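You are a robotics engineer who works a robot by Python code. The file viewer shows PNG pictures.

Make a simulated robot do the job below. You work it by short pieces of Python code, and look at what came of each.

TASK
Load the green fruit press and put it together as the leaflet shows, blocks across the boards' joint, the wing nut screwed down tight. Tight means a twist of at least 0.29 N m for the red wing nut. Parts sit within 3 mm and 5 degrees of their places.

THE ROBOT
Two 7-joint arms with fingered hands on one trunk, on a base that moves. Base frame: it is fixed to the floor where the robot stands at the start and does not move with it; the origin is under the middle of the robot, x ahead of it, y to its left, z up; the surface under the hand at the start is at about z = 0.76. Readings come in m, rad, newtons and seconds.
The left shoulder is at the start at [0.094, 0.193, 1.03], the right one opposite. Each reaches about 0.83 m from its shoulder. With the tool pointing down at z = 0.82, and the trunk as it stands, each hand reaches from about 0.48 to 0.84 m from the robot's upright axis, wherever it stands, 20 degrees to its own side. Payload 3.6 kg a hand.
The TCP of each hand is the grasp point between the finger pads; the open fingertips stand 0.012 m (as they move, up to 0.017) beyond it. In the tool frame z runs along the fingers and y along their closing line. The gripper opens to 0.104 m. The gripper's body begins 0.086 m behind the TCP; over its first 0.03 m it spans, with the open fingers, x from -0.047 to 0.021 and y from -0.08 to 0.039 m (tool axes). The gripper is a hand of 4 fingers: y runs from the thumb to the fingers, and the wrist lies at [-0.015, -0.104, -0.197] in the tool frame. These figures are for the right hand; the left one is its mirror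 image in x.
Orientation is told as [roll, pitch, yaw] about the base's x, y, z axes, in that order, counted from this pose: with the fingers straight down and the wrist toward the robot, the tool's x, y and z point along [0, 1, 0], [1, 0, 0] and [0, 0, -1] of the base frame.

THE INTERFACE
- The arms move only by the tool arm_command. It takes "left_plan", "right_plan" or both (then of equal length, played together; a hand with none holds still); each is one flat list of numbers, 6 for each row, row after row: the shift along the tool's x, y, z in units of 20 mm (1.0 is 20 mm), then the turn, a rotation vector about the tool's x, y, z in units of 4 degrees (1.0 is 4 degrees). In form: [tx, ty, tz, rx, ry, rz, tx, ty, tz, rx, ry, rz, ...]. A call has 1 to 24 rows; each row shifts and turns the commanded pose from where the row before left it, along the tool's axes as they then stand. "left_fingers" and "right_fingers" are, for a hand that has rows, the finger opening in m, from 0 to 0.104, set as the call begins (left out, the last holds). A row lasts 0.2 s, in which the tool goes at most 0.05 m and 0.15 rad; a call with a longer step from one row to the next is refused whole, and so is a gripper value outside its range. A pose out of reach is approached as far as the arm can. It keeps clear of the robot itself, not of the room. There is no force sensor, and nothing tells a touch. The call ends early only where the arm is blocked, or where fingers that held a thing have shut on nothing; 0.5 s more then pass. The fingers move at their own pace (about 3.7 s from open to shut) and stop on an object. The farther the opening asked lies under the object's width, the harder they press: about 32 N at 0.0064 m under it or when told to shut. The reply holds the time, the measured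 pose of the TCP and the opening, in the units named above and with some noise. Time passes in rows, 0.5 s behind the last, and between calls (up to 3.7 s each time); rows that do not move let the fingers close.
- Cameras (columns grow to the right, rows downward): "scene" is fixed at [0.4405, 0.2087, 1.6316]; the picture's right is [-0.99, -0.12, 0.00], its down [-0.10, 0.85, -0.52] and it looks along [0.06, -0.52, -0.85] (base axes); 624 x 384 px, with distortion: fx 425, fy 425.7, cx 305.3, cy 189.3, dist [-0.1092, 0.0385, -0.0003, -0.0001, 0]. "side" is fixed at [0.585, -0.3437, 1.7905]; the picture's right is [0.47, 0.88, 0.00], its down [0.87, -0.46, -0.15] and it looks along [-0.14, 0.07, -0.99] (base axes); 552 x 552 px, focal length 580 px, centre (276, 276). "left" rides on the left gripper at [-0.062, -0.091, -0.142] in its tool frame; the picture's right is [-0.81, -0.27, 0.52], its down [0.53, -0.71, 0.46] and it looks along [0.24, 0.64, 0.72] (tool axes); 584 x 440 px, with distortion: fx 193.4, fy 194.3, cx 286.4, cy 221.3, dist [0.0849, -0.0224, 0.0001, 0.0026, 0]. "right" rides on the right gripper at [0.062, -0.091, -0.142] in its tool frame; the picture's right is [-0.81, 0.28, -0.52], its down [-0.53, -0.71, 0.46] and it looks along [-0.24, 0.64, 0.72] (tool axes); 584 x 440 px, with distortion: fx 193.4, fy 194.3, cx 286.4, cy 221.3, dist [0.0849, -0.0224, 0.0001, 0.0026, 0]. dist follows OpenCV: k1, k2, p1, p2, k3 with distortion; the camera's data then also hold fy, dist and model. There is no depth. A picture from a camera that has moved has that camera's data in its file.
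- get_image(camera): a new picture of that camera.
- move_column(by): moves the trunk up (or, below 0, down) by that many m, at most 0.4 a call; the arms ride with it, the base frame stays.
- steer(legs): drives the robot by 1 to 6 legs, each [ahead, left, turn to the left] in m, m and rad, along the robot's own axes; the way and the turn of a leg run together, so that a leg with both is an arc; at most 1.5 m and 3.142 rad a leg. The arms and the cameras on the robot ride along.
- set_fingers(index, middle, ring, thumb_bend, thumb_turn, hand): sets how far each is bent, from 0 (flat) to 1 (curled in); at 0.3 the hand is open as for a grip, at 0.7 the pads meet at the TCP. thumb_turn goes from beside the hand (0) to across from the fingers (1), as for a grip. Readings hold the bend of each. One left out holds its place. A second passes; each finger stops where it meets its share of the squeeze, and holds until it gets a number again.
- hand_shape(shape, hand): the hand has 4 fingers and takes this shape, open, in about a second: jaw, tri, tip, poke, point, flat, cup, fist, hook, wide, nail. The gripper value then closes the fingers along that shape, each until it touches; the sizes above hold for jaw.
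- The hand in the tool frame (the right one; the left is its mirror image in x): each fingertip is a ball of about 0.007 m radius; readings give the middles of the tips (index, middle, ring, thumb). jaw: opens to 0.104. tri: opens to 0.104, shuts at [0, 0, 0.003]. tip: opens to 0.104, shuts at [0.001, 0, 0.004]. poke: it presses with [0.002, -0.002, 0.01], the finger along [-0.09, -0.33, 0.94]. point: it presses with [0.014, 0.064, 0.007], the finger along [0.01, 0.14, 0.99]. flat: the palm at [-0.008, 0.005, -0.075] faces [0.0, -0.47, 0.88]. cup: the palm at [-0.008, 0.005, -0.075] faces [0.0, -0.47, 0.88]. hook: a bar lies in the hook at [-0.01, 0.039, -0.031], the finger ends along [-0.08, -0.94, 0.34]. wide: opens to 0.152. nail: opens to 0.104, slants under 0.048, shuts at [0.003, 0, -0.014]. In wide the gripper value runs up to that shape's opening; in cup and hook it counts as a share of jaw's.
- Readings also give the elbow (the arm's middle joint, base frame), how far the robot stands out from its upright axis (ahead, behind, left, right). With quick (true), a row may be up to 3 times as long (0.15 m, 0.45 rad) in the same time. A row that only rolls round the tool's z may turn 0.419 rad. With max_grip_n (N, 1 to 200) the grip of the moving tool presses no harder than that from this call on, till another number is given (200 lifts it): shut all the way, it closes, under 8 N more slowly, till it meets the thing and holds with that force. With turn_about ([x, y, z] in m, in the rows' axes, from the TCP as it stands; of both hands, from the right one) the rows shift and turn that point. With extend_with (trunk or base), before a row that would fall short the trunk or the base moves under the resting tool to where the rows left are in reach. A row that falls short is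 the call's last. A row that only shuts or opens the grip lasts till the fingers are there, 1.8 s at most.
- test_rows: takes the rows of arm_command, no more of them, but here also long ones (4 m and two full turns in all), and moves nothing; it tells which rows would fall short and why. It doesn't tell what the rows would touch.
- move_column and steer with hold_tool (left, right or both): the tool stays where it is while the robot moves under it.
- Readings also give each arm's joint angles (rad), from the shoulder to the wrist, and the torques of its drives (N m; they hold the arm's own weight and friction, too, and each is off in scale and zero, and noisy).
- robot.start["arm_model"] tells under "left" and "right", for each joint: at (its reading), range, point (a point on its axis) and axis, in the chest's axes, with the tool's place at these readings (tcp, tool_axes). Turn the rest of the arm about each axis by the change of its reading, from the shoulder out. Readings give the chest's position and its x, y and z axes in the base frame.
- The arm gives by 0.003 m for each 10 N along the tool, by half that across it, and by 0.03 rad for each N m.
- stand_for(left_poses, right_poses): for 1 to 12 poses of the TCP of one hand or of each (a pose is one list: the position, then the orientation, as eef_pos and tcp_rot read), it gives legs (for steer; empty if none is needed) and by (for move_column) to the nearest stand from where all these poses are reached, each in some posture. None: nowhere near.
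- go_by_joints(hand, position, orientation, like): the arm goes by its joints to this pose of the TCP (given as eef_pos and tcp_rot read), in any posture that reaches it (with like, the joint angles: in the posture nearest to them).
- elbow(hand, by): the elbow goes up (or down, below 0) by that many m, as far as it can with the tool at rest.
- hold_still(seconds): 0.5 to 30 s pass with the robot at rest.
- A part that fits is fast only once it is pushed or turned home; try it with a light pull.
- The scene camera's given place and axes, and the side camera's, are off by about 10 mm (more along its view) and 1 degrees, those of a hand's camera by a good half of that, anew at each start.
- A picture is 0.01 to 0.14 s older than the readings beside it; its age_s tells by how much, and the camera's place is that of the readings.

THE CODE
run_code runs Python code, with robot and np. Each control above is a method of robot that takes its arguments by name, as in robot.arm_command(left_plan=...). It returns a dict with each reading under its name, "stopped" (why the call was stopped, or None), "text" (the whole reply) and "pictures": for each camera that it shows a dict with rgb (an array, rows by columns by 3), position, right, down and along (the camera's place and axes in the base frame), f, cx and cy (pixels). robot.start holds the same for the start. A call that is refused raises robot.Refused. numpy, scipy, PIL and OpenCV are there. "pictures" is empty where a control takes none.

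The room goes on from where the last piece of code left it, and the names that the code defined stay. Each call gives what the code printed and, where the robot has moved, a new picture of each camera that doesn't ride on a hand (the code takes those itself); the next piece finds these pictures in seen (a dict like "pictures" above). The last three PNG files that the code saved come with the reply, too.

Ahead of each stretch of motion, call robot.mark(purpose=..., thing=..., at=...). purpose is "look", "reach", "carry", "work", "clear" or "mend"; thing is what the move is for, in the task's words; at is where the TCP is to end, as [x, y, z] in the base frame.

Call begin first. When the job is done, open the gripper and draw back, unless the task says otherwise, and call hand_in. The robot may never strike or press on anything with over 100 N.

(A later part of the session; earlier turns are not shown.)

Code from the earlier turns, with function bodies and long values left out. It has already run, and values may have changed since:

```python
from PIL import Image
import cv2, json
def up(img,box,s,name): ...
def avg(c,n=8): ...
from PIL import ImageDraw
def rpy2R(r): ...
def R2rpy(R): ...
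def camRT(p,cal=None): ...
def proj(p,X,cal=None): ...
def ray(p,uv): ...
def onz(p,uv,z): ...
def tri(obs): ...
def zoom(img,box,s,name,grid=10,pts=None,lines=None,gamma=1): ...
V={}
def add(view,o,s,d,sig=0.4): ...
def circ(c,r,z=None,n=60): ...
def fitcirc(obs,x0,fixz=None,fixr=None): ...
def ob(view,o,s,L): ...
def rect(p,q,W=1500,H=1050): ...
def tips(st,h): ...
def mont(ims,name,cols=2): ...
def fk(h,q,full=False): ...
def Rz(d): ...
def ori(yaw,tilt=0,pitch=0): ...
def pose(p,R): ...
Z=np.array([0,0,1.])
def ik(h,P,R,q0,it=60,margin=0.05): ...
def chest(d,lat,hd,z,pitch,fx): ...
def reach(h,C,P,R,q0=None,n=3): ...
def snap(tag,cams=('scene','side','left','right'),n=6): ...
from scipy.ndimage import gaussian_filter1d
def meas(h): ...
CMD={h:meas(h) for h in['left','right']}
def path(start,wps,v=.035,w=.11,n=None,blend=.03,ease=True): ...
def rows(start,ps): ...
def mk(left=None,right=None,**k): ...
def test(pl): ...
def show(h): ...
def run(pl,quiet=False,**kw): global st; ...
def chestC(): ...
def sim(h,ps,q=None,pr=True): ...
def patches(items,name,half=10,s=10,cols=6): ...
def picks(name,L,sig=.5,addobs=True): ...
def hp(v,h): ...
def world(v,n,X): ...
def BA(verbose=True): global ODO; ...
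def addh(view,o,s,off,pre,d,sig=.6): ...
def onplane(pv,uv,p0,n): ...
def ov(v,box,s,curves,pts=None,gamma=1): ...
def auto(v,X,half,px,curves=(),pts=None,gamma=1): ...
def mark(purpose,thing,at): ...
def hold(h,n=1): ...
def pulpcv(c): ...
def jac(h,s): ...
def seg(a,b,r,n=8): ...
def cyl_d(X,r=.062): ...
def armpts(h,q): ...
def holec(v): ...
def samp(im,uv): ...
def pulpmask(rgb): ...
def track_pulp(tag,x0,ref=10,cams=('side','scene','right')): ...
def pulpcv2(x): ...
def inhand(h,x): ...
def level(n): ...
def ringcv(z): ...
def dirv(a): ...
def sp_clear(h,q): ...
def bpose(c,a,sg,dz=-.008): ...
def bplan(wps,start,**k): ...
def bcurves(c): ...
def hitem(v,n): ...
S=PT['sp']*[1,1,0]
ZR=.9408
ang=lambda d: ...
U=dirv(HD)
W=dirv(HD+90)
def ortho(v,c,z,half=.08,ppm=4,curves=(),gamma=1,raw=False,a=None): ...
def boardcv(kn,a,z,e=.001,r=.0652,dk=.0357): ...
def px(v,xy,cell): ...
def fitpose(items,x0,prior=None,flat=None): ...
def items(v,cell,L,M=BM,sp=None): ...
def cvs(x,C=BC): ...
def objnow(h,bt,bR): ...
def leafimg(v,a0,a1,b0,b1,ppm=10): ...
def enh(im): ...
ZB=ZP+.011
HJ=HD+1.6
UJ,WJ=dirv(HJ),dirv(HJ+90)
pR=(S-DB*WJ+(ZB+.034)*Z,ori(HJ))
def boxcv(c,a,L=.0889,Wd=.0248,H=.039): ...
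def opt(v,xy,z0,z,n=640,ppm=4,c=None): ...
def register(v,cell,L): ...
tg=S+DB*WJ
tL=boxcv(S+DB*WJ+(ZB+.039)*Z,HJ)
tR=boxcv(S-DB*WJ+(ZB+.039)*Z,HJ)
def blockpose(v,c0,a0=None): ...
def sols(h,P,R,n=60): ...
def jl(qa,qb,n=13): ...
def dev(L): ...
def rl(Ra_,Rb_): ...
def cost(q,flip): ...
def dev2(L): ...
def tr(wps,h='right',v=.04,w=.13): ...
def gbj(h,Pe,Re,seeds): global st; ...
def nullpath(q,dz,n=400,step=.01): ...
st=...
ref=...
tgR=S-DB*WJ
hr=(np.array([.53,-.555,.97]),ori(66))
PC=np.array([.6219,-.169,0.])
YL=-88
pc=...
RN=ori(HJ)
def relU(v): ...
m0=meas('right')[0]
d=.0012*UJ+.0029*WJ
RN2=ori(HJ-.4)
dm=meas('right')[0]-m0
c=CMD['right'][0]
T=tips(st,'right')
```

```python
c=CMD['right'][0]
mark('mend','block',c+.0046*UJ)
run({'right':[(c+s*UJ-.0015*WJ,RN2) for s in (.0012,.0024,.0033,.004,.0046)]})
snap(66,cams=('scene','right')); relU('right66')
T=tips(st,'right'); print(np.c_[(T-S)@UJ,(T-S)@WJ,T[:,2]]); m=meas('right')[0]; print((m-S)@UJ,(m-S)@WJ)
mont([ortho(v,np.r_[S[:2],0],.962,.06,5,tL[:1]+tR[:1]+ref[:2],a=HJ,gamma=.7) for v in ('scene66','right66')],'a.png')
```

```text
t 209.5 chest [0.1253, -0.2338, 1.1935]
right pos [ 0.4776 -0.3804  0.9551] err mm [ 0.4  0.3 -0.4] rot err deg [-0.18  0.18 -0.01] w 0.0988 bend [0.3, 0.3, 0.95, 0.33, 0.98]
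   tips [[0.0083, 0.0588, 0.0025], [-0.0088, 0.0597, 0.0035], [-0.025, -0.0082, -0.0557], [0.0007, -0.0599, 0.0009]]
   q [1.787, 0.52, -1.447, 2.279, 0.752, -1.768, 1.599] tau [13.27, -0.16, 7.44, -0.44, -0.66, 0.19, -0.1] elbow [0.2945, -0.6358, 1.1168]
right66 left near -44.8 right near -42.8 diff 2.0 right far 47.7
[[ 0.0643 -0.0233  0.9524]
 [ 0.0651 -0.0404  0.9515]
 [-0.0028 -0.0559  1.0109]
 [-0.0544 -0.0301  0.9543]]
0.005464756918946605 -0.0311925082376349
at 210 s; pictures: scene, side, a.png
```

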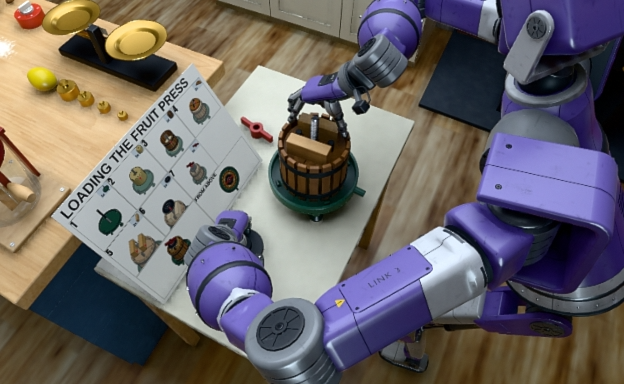

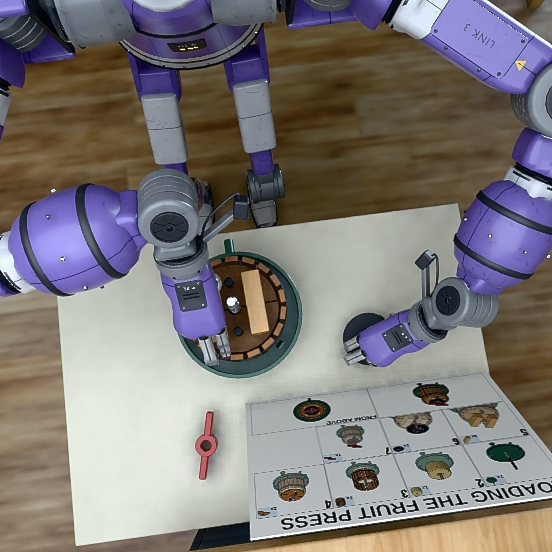

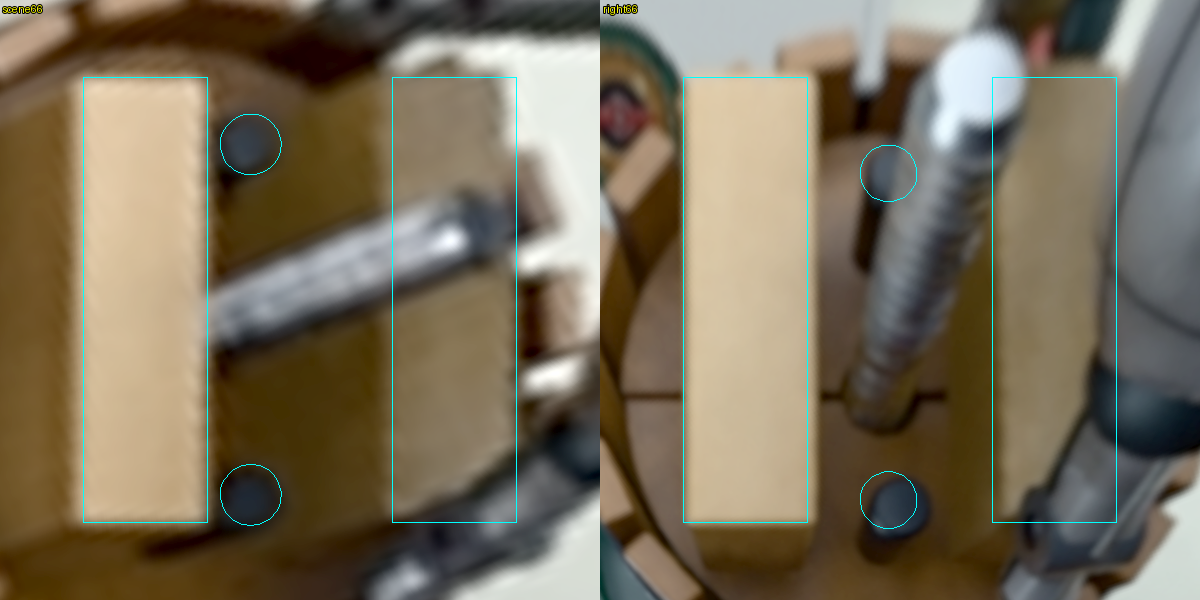

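```python
c=CMD['right'][0]; cl=CMD['left'][0]
mark('clear','block',hr[0])
c1=c-.002*UJ
a=[(c-.0012*UJ,RN2),(c1+.001*Z,RN2)]
a+=path(a[-1],[(c1+.036*Z,RN2,.012),(c1+.042*Z-.06*WJ+.03*UJ,ori(0)),hr])
gl=(cl+[-.0008,-.0018,0],ori(YL))
pl={'right':a,'left':[gl]*len(a)}
run(pl,left_fingers=0.,max_grip_n=22)
snap(67)
b2=blockpose('side67',tgR); b2s=blockpose('scene67',tgR); blockpose('side67',tg)
T=tips(st,'left'); print(T-PC, np.linalg.norm((T-PC)[:,:2],axis=1))
mont([ortho('side67',np.r_[S[:2],0],ZB+.039,.09,3,tL+tR+ref),ortho('scene67',np.r_[S[:2],0],ZB+.039,.09,3,tL+tR+ref),auto('left67',PC+.775*Z,.07,540,pc,T,.6),auto('side67',PC+.775*Z,.07,540,pc,T,.6)],'a.png')
```

```text
t 214.0 chest [0.1249, -0.2337, 1.194]
right pos [ 0.5303 -0.5548  0.9693] err mm [ 0.3  0.2 -0.7] rot err deg [0.15 0.06 0.06] w 0.0988 bend [0.3, 0.3, 0.95, 0.34, 0.98]
   tips [[0.0083, 0.0588, 0.0025], [-0.0088, 0.0597, 0.0035], [-0.025, -0.0082, -0.0557], [0.0006, -0.0603, 0.0017]]
   q [1.766, 0.827, -1.208, 1.457, 1.89, -1.314, -0.949] tau [15.41, 2.45, 7.7, 0.62, 0.46, 0.53, 0.08] elbow [0.2176, -0.6939, 1.1331]
left pos [ 0.6215 -0.169   0.7815] err mm [0.4 1.8 0.9] rot err deg [-0.    0.11  0.05] w 0.0261 bend [0.58, 0.6, 1.0, 0.57, 1.0]
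   tips [[-0.009, 0.0223, 0.0038], [0.0083, 0.0213, 0.0035], [0.0251, -0.0033, -0.0649], [-0.0011, -0.0255, 0.0032]]
   q [1.806, 1.002, -1.925, 1.531, 2.133, -0.574, -1.1] tau [8.87, 2.58, 6.24, 0.21, 0.45, 0.09, -0.13] elbow [0.4652, 0.1114, 1.1305]
side67 {'U': 2.1, 'W': 0.2, 'yaw': 1.3, 'L': 89.5, 'wd': 25.4}
scene67 {'U': 1.7, 'W': 0.9, 'yaw': 1.4, 'L': 89.1, 'wd': 25.0}
side67 {'U': -0.1, 'W': 0.4, 'yaw': 0.0, 'L': 89.4, 'wd': 25.4}
[[-0.0086 -0.0226  0.7777]
 [ 0.0086 -0.021   0.778 ]
 [ 0.0247  0.0042  0.8463]
 [-0.0024  0.0254  0.7783]] [0.0242 0.0227 0.0251 0.0256]
left67 origin [208 187] scale 3.5526
side67 origin [330 298] scale 6.75
at 214 s; pictures: scene, side, a.png
```

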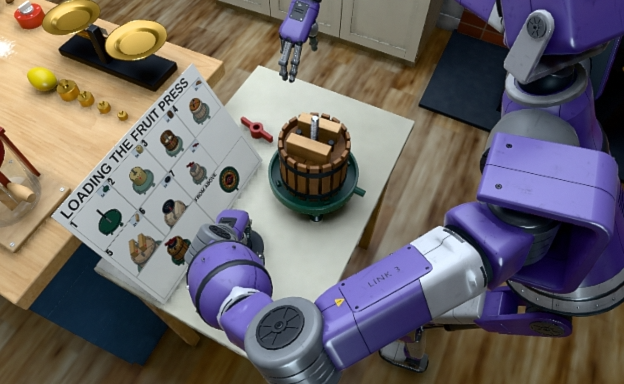

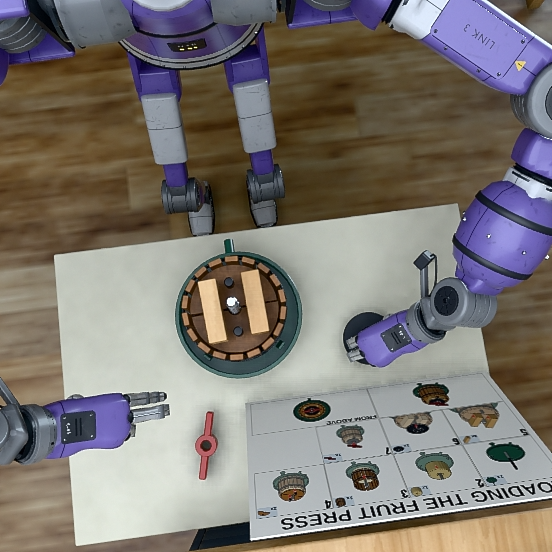

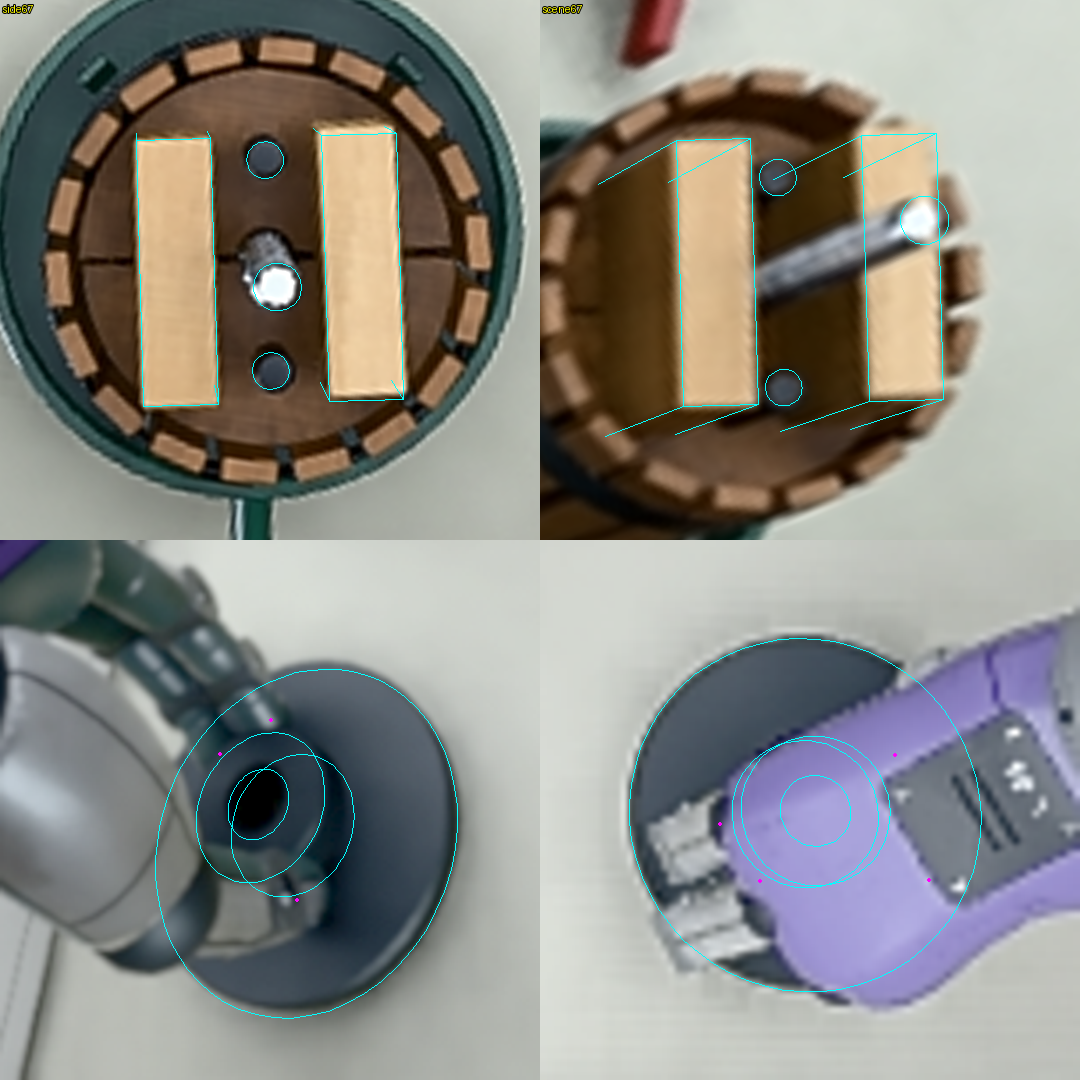

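```python
def nearU(v,c0=tgR):
    im,X=ortho(v,c0,ZB+.039,.06,5,raw=True,a=HJ); L=im.astype(float).sum(2); t=-(np.arange(600)+.5-300)/5
    pr=L[:,abs(t)<8].mean(1); g=-np.gradient(gaussian_filter1d(pr,2)); m=(t>-51)&(t<-37); i=np.argmax(np.where(m,g,-1e9)); w=np.clip(g[i-6:i+7],0,None)**2
    return (w*t[i-6:i+7]).sum()/w.sum()+44.75
print(nearU('side67'),nearU('scene67'))
Rp=ori(HJ+90); tipI=np.array([.0086,.0585,.003])
tp=S+.059*UJ-.0315*WJ+.9555*Z; pp=tp-Rp@tipI
mark('mend','block',pp-.007*UJ)
pl=mk(right=[(pp+.010*Z-.02*WJ+.004*UJ,Rp),(pp,Rp,.012)]); r=test(pl)
if 'every row' in r['text']:
    run(pl); snap(68,cams=('side','scene','right'))
    T=tips(st,'right'); print(np.c_[(T-S)@UJ,(T-S)@WJ,T[:,2]]); print(nearU('side68'),nearU('scene68'))
    mont([auto(v+'68',np.r_[tgR[:2],.96]+.01*UJ,.07,600,tR,T,.8) for v in ('side','scene','right')],'a.png')
```

```text
2.07677601155617 1.8818547738453049
6 rows: every row is in reach
right fingertips at the last pose, as now bent (base frame): [[0.529, -0.396, 0.955], [0.546, -0.401, 0.955], [0.54, -0.47, 1.015], [0.499, -0.511, 0.956]]
t 215.5 chest [0.1249, -0.2337, 1.1938]
right pos [ 0.5184 -0.4554  0.9582] err mm [ 0.   0.2 -0.3] rot err deg [-0.05  0.02 -0.28] w 0.0988 bend [0.3, 0.3, 0.95, 0.34, 0.98]
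   tips [[0.0083, 0.0588, 0.0025], [-0.0088, 0.0597, 0.0035], [-0.025, -0.0082, -0.0557], [0.0006, -0.0603, 0.0017]]
   q [1.758, 0.742, -1.271, 1.67, 1.808, -1.213, -0.764] tau [14.83, 0.74, 7.93, -0.14, 0.49, 0.57, -0.11] elbow [0.2378, -0.6791, 1.126]
[[ 0.0595 -0.031   0.9556]
 [ 0.0766 -0.0302  0.9546]
 [ 0.0925 -0.0981  1.0139]
 [ 0.0667 -0.1501  0.9566]]
2.0685215790324634 1.8634589215793937
side68 origin [164 267] scale 6.1224
scene68 origin [283  88] scale 9.0909
right68 origin [184 112] scale 4.4118
at 216 s; pictures: scene, side, a.png
```

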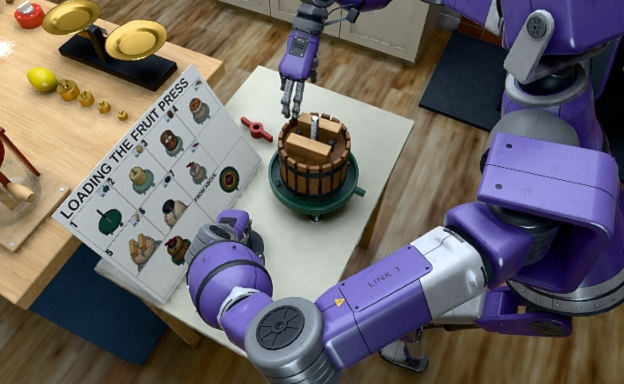

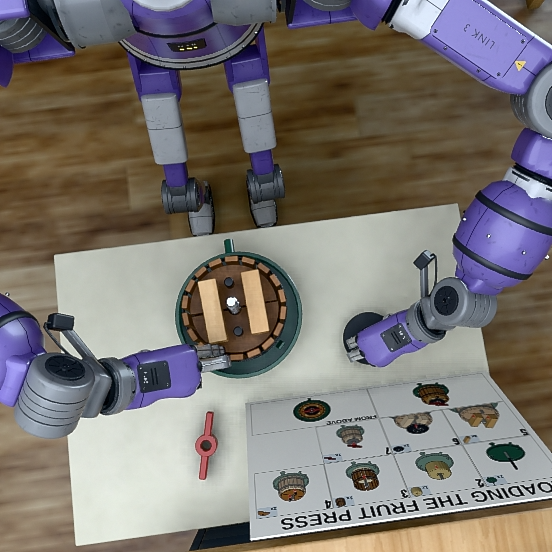

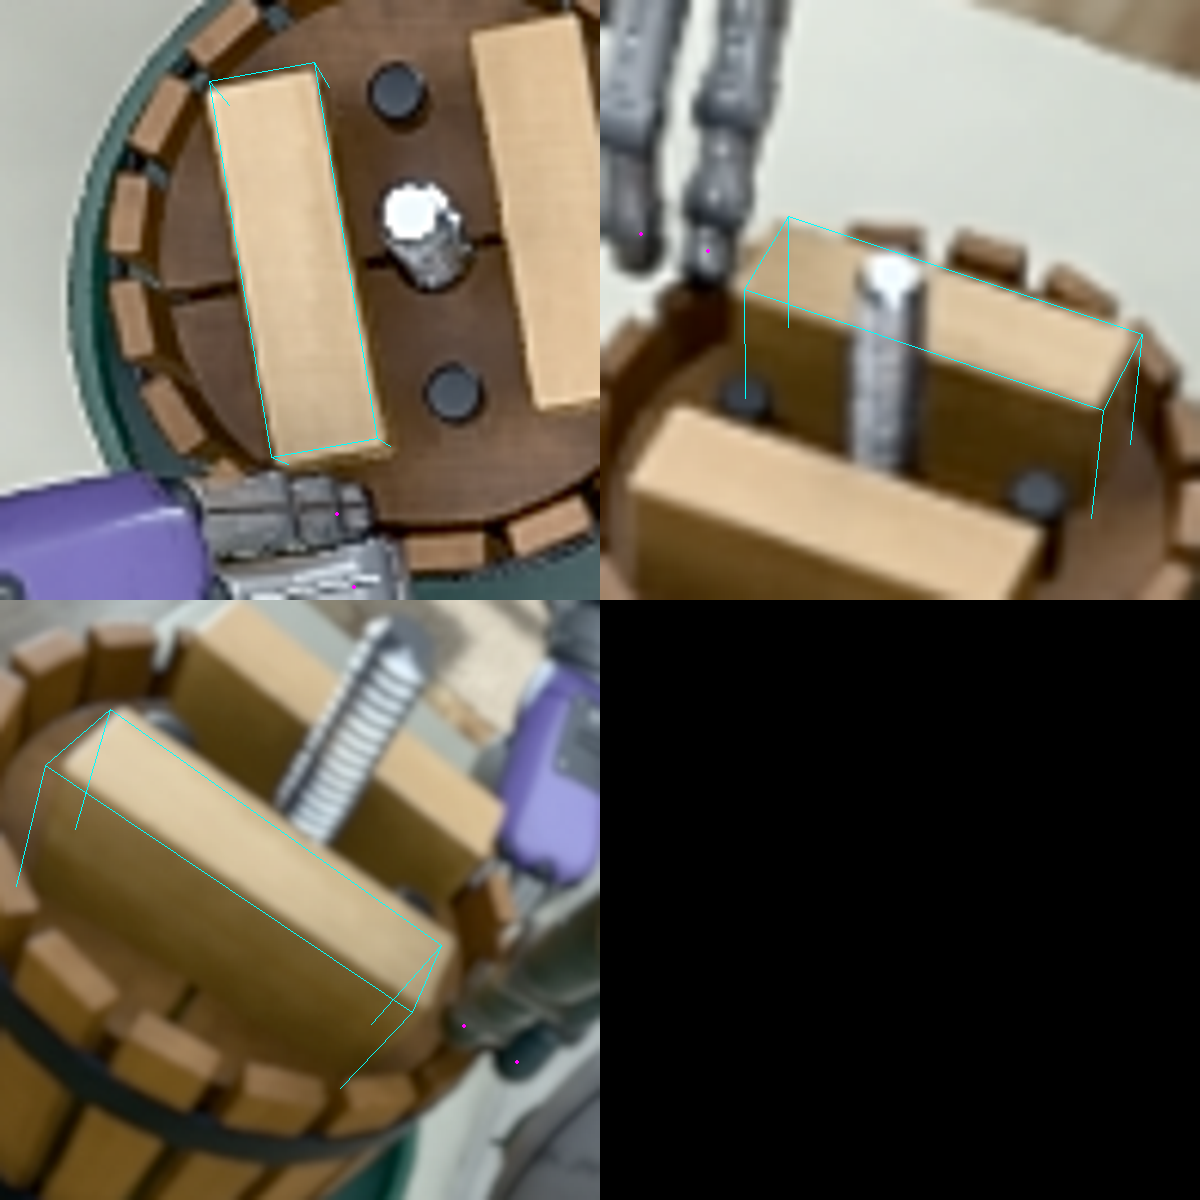

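```python
c=CMD['right'][0]
run({'right':[(c-s*UJ,Rp) for s in (.002,.0036,.0048,.0056)]},quiet=True)
for k in range(5):
    snap(69,cams=('side',),n=4); u=nearU('side69'); print(round(u,2),round(1e3*(meas('right')[0]-c)@UJ,1))
    if u<.45: break
    s=min(u+.1,1.8)/1e3; c_=CMD['right'][0]
    run({'right':[(c_-.6*s*UJ,Rp),(c_-s*UJ,Rp)]},quiet=True)
blockpose('side69',tgR)
```

```text
2.07 -5.6
0.85 -8.3
0.19 -6.8
side69 {'U': -0.2, 'W': 0.2, 'yaw': 1.0, 'L': 88.7, 'wd': 25.4}
at 218 s; pictures: scene, side
```

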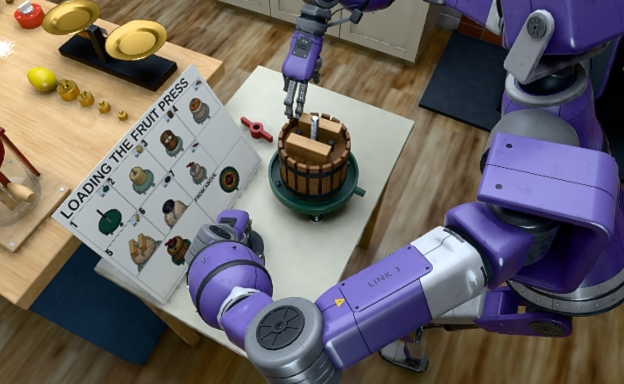

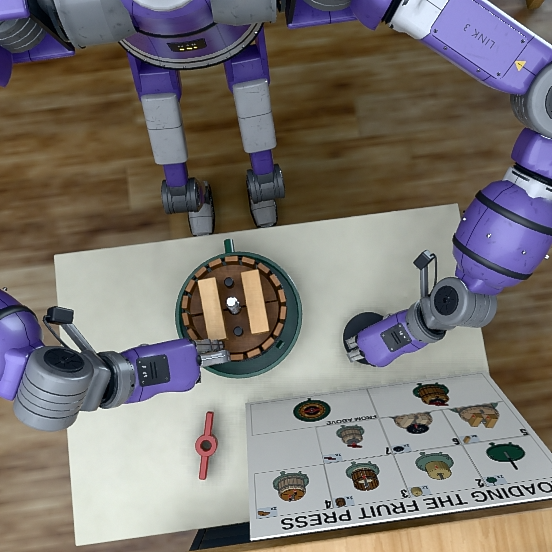

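```python
c=CMD['right'][0]; cl=CMD['left'][0]
hr=(np.array([.55,-.52,.975]),ori(68))
btP=meas('left')[1].T@(PC+.7807*Z-meas('left')[0]); print(btP)
mark('carry','plate',S+.985*Z)
pl=mk(right=[(c+.008*UJ+.001*Z,Rp,.008),(c+.015*UJ+.016*Z-.01*WJ,Rp),hr],left=[(cl+.03*Z,ori(YL),.008)])
run(pl)
snap(70)
blockpose('side70',tgR); blockpose('side70',tg)
p,R=meas('left'); c_=p+R@btP
def pcv(c_,th=.010,H=.0222): return [circ(c_,.0456,c_[2]-H+th),circ(c_,.0456,c_[2]-H),circ(c_,.019,c_[2]),circ(c_,.009,c_[2])]
mont([auto('left67',PC+.7807*Z,.06,600,pcv(PC+.7807*Z),None,.6),auto('left70',c_,.06,600,pcv(c_),None,.6),auto('side70',c_,.06,600,pcv(c_),None,.6),auto('scene70',c_,.06,600,pcv(c_),None,.6)],'a.png')
```

```text
[0.0007 0.0001 0.0007]
t 219.6 chest [0.1251, -0.2335, 1.1944]
left pos [ 0.6222 -0.1701  0.8115] err mm [1.1 0.7 0.9] rot err deg [0.17 0.12 0.11] w 0.026 bend [0.59, 0.59, 1.0, 0.57, 1.0]
   tips [[-0.0085, 0.0213, 0.0041], [0.0094, 0.0204, 0.0042], [0.0251, -0.0033, -0.0649], [0.0011, -0.0246, 0.0029]]
   q [1.876, 1.04, -1.927, 1.593, 2.087, -0.616, -1.021] tau [10.95, 1.29, 8.75, 0.48, 0.87, 0.54, -0.12] elbow [0.4611, 0.1202, 1.1462]
right pos [ 0.5507 -0.5197  0.9736] err mm [ 0.7  0.3 -1.4] rot err deg [0.2  0.04 0.01] w 0.0988 bend [0.3, 0.3, 0.95, 0.34, 0.98]
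   tips [[0.0083, 0.0588, 0.0025], [-0.0088, 0.0597, 0.0035], [-0.025, -0.0082, -0.0557], [0.0006, -0.0603, 0.0017]]
   q [1.801, 0.733, -1.237, 1.424, 1.878, -1.306, -0.915] tau [15.51, 1.58, 7.91, 0.37, 0.44, 0.59, 0.04] elbow [0.2447, -0.6772, 1.137]
side70 {'U': -0.2, 'W': 0.3, 'yaw': 1.3, 'L': 89.5, 'wd': 25.4}
side70 {'U': -0.1, 'W': 0.4, 'yaw': 0.0, 'L': 89.4, 'wd': 25.4}
left67 origin [215 195] scale 4.5455
left70 origin [213 193] scale 4.5455
side70 origin [339 303] scale 8.5714
scene70 origin [212 209] scale 10.7143
at 220 s; pictures: scene, side, a.png
```

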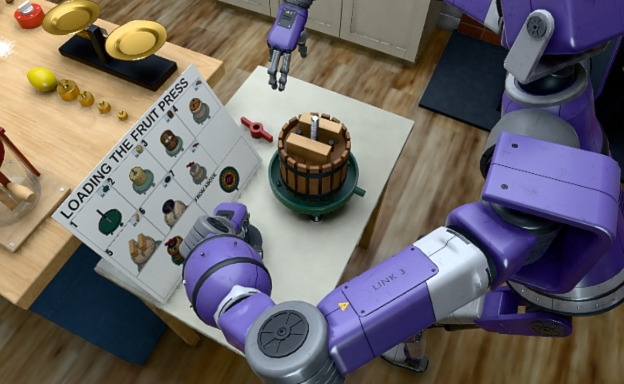

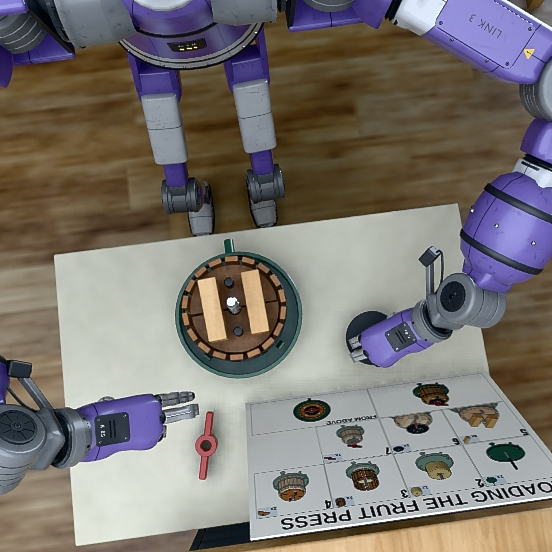

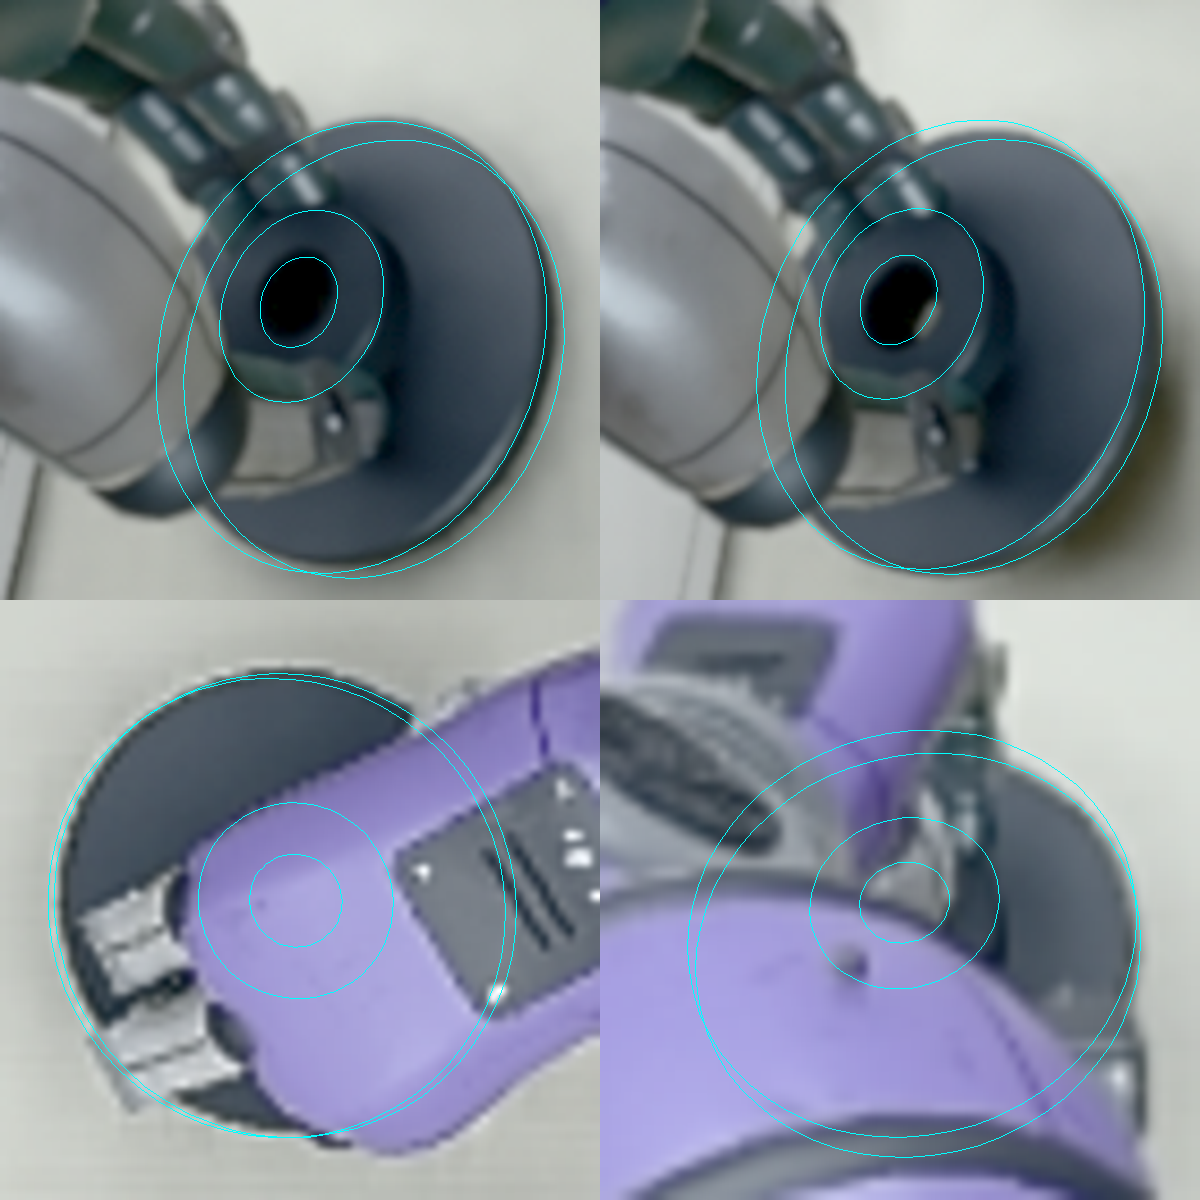

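```python
cl=CMD['left'][0]; u_=(PC-S)/np.linalg.norm(PC-S); RLp=ori(YL)
pl=mk(left=[(PC-.03*u_+.97*Z,RLp),(S+.085*u_+1.045*Z,RLp),(S+1.046*Z,RLp,.022),(S+1.037*Z,RLp,.008)],v=.028); r=test(pl)
if 'every row' in r['text']:
    run(pl); snap(71)
    p,R=meas('left'); c_=p+R@btP; sp=[circ(S,.0075,1.008),circ(S,.0075,.97)]
    mont([auto(v+'71',c_-.015*Z,.06,600,pcv(c_)+sp,None,.6) for v in ('left','right','side','scene')],'a.png')
```

```text
18 rows: every row is in reach
left fingertips at the last pose, as now bent (base frame): [[0.475, -0.369, 1.033], [0.492, -0.369, 1.033], [0.507, -0.343, 1.102], [0.483, -0.323, 1.034]]
t 223.6 chest [0.1257, -0.2341, 1.1926]
left pos [ 0.4841 -0.3484  1.0369] err mm [ 2.   0.7 -0.1] rot err deg [0.17 0.12 0.11] w 0.026 bend [0.59, 0.6, 1.0, 0.57, 1.0]
   tips [[-0.0085, 0.0213, 0.0041], [0.0094, 0.0201, 0.0042], [0.0251, -0.0033, -0.0649], [-0.002, -0.0255, 0.0023]]
   q [2.498, 0.73, -1.932, 2.119, 1.738, -0.724, 0.168] tau [10.62, -0.88, 8.84, -1.77, 0.12, 1.28, -0.15] elbow [0.4844, 0.0408, 1.2849]
left71 origin [225 204] scale 4.8387
right71 origin [180   7] scale 5.1724
side71 origin [187 257] scale 6.6667
scene71 origin [283  82] scale 9.6774
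at 224 s; pictures: scene, side, a.png
```

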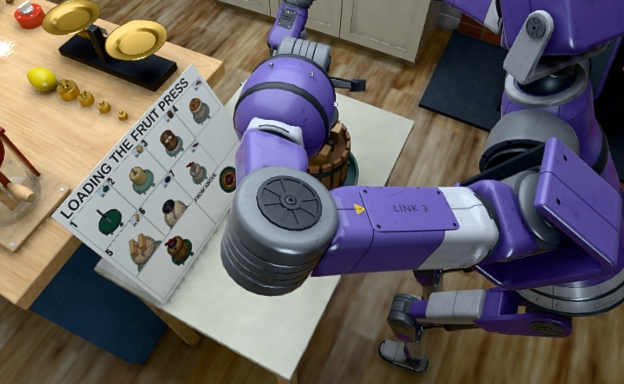

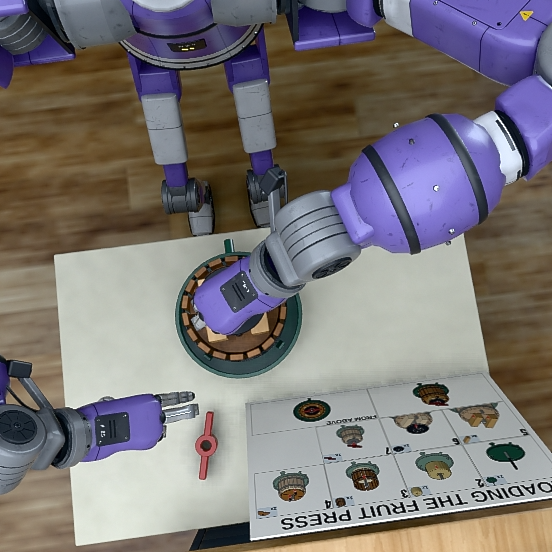

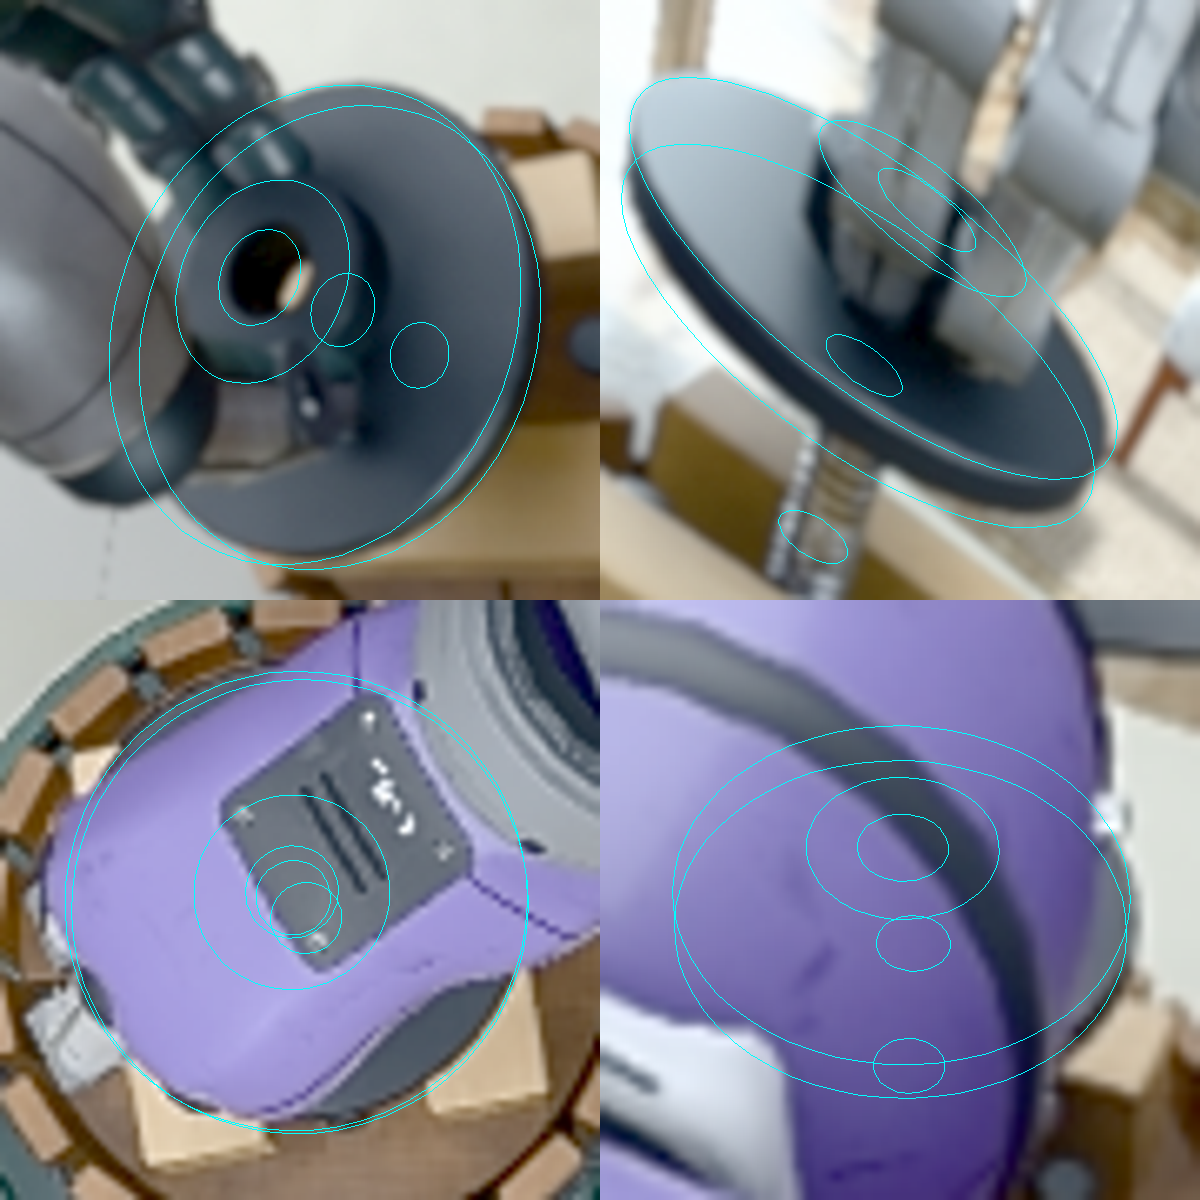

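```python
bL=boxcv(np.r_[(tg-.0001*UJ+.0004*WJ)[:2],.962],HJ); bR=boxcv(np.r_[(tgR-.0002*UJ+.0003*WJ)[:2],.962],HJ+1.3)
zt=c_[2]-.0122
mont([ortho('side71',S,zt,.06,5,[circ(S,.0456,zt)],gamma=.6),ortho('scene71',S,zt,.06,5,[circ(S,.0456,zt)],gamma=.6),
      ortho('left71',S,zt,.06,5,[circ(S,.0456,zt),circ(S,.009,c_[2])],gamma=.6),ortho('left71',S,.962,.1,3,bL[:1]+bR[:1]+ref[:2]+[circ(S,.079,ZR),circ(S,.068,ZR)],gamma=.8)],'a.png')
print(c_-S, V['left71']['position'], p+R@np.array([-.062,-.091,-.142]))
```

```text
[0.0027 0.0006 1.0362] [ 0.417  -0.2617  1.1794] [ 0.4191 -0.2602  1.1793]
at 224 s; pictures: a.png
```

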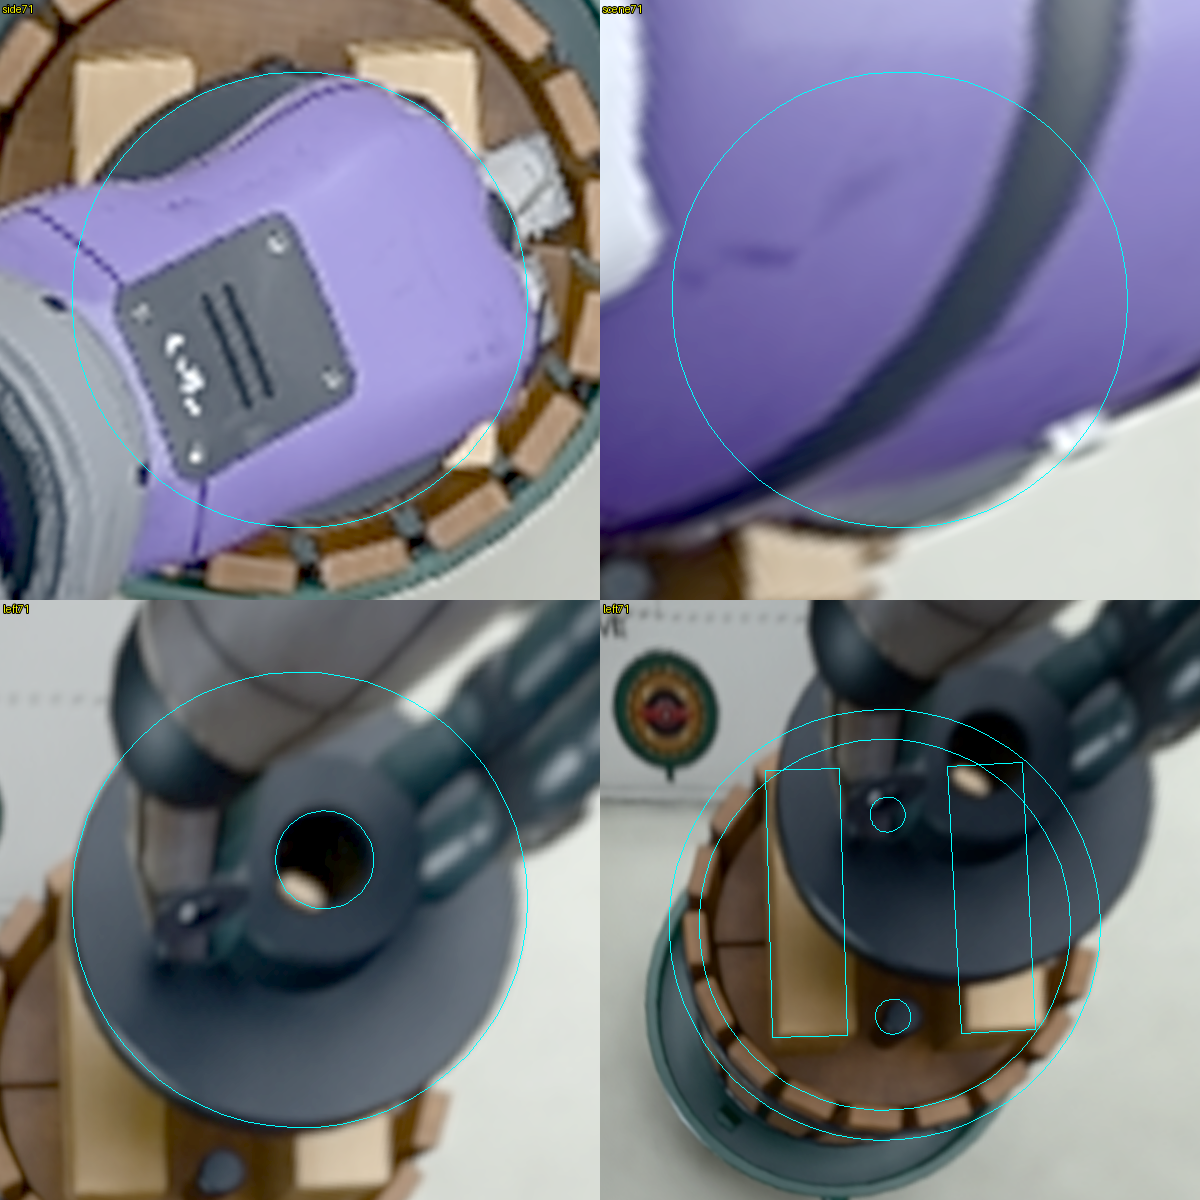

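```python
def polar(v,c,z,r0,r1,ppm=8,na=1080):
    a=np.radians(np.arange(na)*360/na); r=np.arange(r0*1e3*ppm,r1*1e3*ppm)/ppm/1e3
    X=np.r_[c[:2],z]+r[:,None,None]*(np.cos(a)[None,:,None]*U+np.sin(a)[None,:,None]*W)
    uv=proj(V[v],X.reshape(-1,3)).reshape(len(r),na,2).astype(np.float32)-.5
    return cv2.remap(V[v]['rgb'],uv[...,0],uv[...,1],cv2.INTER_CUBIC),r
ims=[]
for v,cc,zz in (('side71',S,zt),('side48',PC,.7685),('left71',S,zt),('side70',PC+[.001,-.001,0],.7985)):
    im,r=polar(v,cc,zz,.0356,.0556,10); I=Image.fromarray((255*(im/255.)**.7).astype(np.uint8)); d=ImageDraw.Draw(I); d.line([(0,100),(1080,100)],fill=(0,255,255))
    for a in range(0,360,30): d.text((a*3,2),str(a),fill=(255,0,0))
    ims.append(I)
    L=gaussian_filter1d(im.astype(float).sum(2),3,axis=0); g=np.gradient(L,axis=0)[60:140]
    print(v,[(a,round(float(r[60+g[:,a*3-3:a*3+4].mean(1).argmax()]*1e3),1)) for a in (15,30,35,40,45,50,55,60,90,120,150,180,200,225,230,235,270,322,325,328)])
mont(ims,'a.png',1)
```

```text
side71 [(15, 47.1), (30, 47.4), (35, 47.7), (40, 47.8), (45, 47.8), (50, 48.0), (55, 48.1), (60, 48.4), (90, 42.5), (120, 41.9), (150, 42.7), (180, 47.9), (200, 44.8), (225, 43.7), (230, 43.7), (235, 44.1), (270, 46.1), (322, 47.0), (325, 47.5), (328, 47.8)]
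side48 [(15, 46.2), (30, 45.8), (35, 46.0), (40, 45.5), (45, 45.8), (50, 45.6), (55, 45.6), (60, 45.6), (90, 45.1), (120, 44.3), (150, 44.4), (180, 45.1), (200, 45.3), (225, 45.7), (230, 46.0), (235, 46.0), (270, 47.1), (322, 46.9), (325, 46.9), (328, 46.6)]
left71 [(15, 49.5), (30, 44.1), (35, 41.9), (40, 41.6), (45, 41.6), (50, 48.4), (55, 45.4), (60, 45.5), (90, 46.1), (120, 47.9), (150, 48.6), (180, 47.2), (200, 45.5), (225, 44.7), (230, 44.6), (235, 44.5), (270, 43.9), (322, 43.6), (325, 43.8), (328, 43.1)]
side70 [(15, 48.5), (30, 48.1), (35, 49.5), (40, 49.5), (45, 48.6), (50, 45.2), (55, 43.3), (60, 44.0), (90, 44.1), (120, 44.1), (150, 46.5), (180, 46.1), (200, 45.5), (225, 45.2), (230, 45.1), (235, 45.2), (270, 44.8), (322, 44.6), (325, 44.6), (328, 44.5)]
at 224 s; pictures: a.png
```

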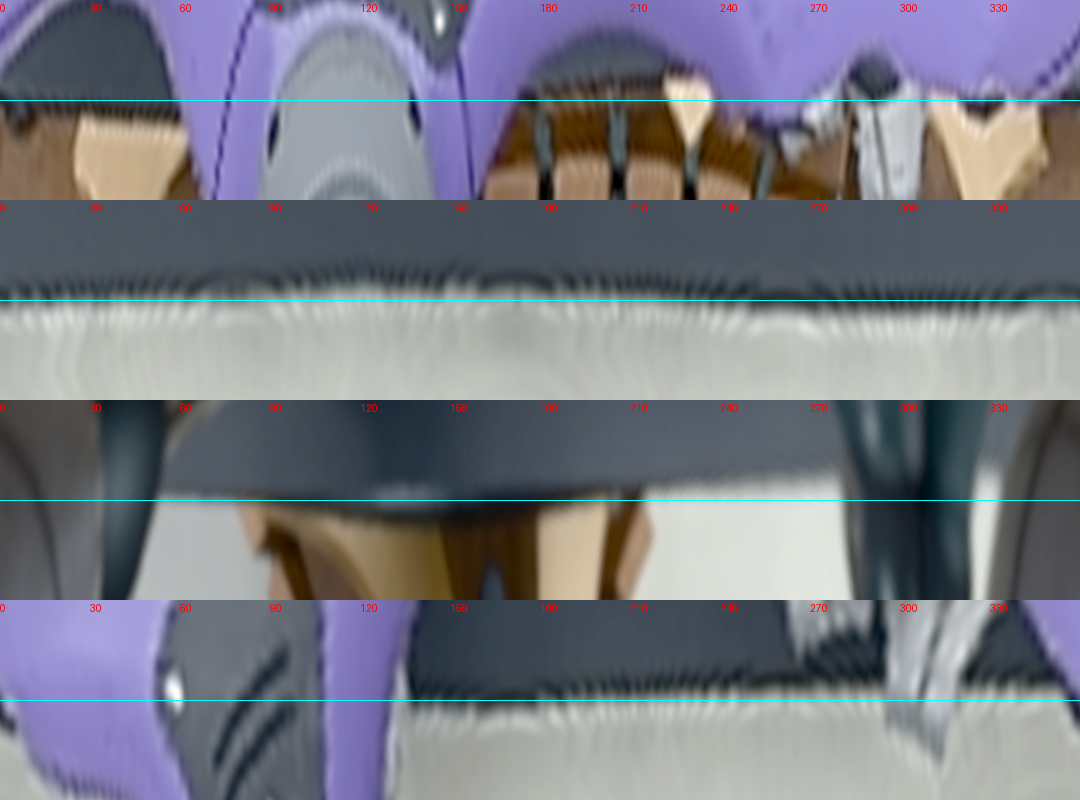

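```python
cl=CMD['left'][0]; d=-.0014*W-.0001*U; m0=meas('left')[0]
run({'left':[(cl+d-s*Z,RLp) for s in (.002,.005,.008,.0105)]})
print((meas('left')[0]-m0)*1e3)
snap(72)
p,R=meas('left'); c_=p+R@btP
mont([auto(v+'72',c_-.015*Z,.06,600,[circ(c_,.009,c_[2])],None,.6) for v in ('left','right','side')],'a.png')
```

```text
t 224.7 chest [0.1257, -0.2341, 1.1926]
left pos [ 0.4829 -0.3506  1.0268] err mm [ 1.4 -0.3  0.3] rot err deg [0.17 0.12 0.11] w 0.026 bend [0.59, 0.6, 1.0, 0.57, 1.0]
   tips [[-0.0085, 0.0213, 0.0041], [0.0094, 0.0201, 0.0042], [0.0251, -0.0033, -0.0649], [-0.0011, -0.0246, 0.003]]
   q [2.477, 0.723, -1.946, 2.126, 1.698, -0.705, 0.19] tau [11.14, -0.89, 8.74, -1.44, 0.07, 1.31, -0.05] elbow [0.4903, 0.0398, 1.2829]
[ -1.2  -2.2 -10.1]
left72 origin [223 201] scale 4.8387
right72 origin [177  19] scale 5.2632
side72 origin [186 259] scale 6.8182
at 225 s; pictures: scene, side, a.png
```

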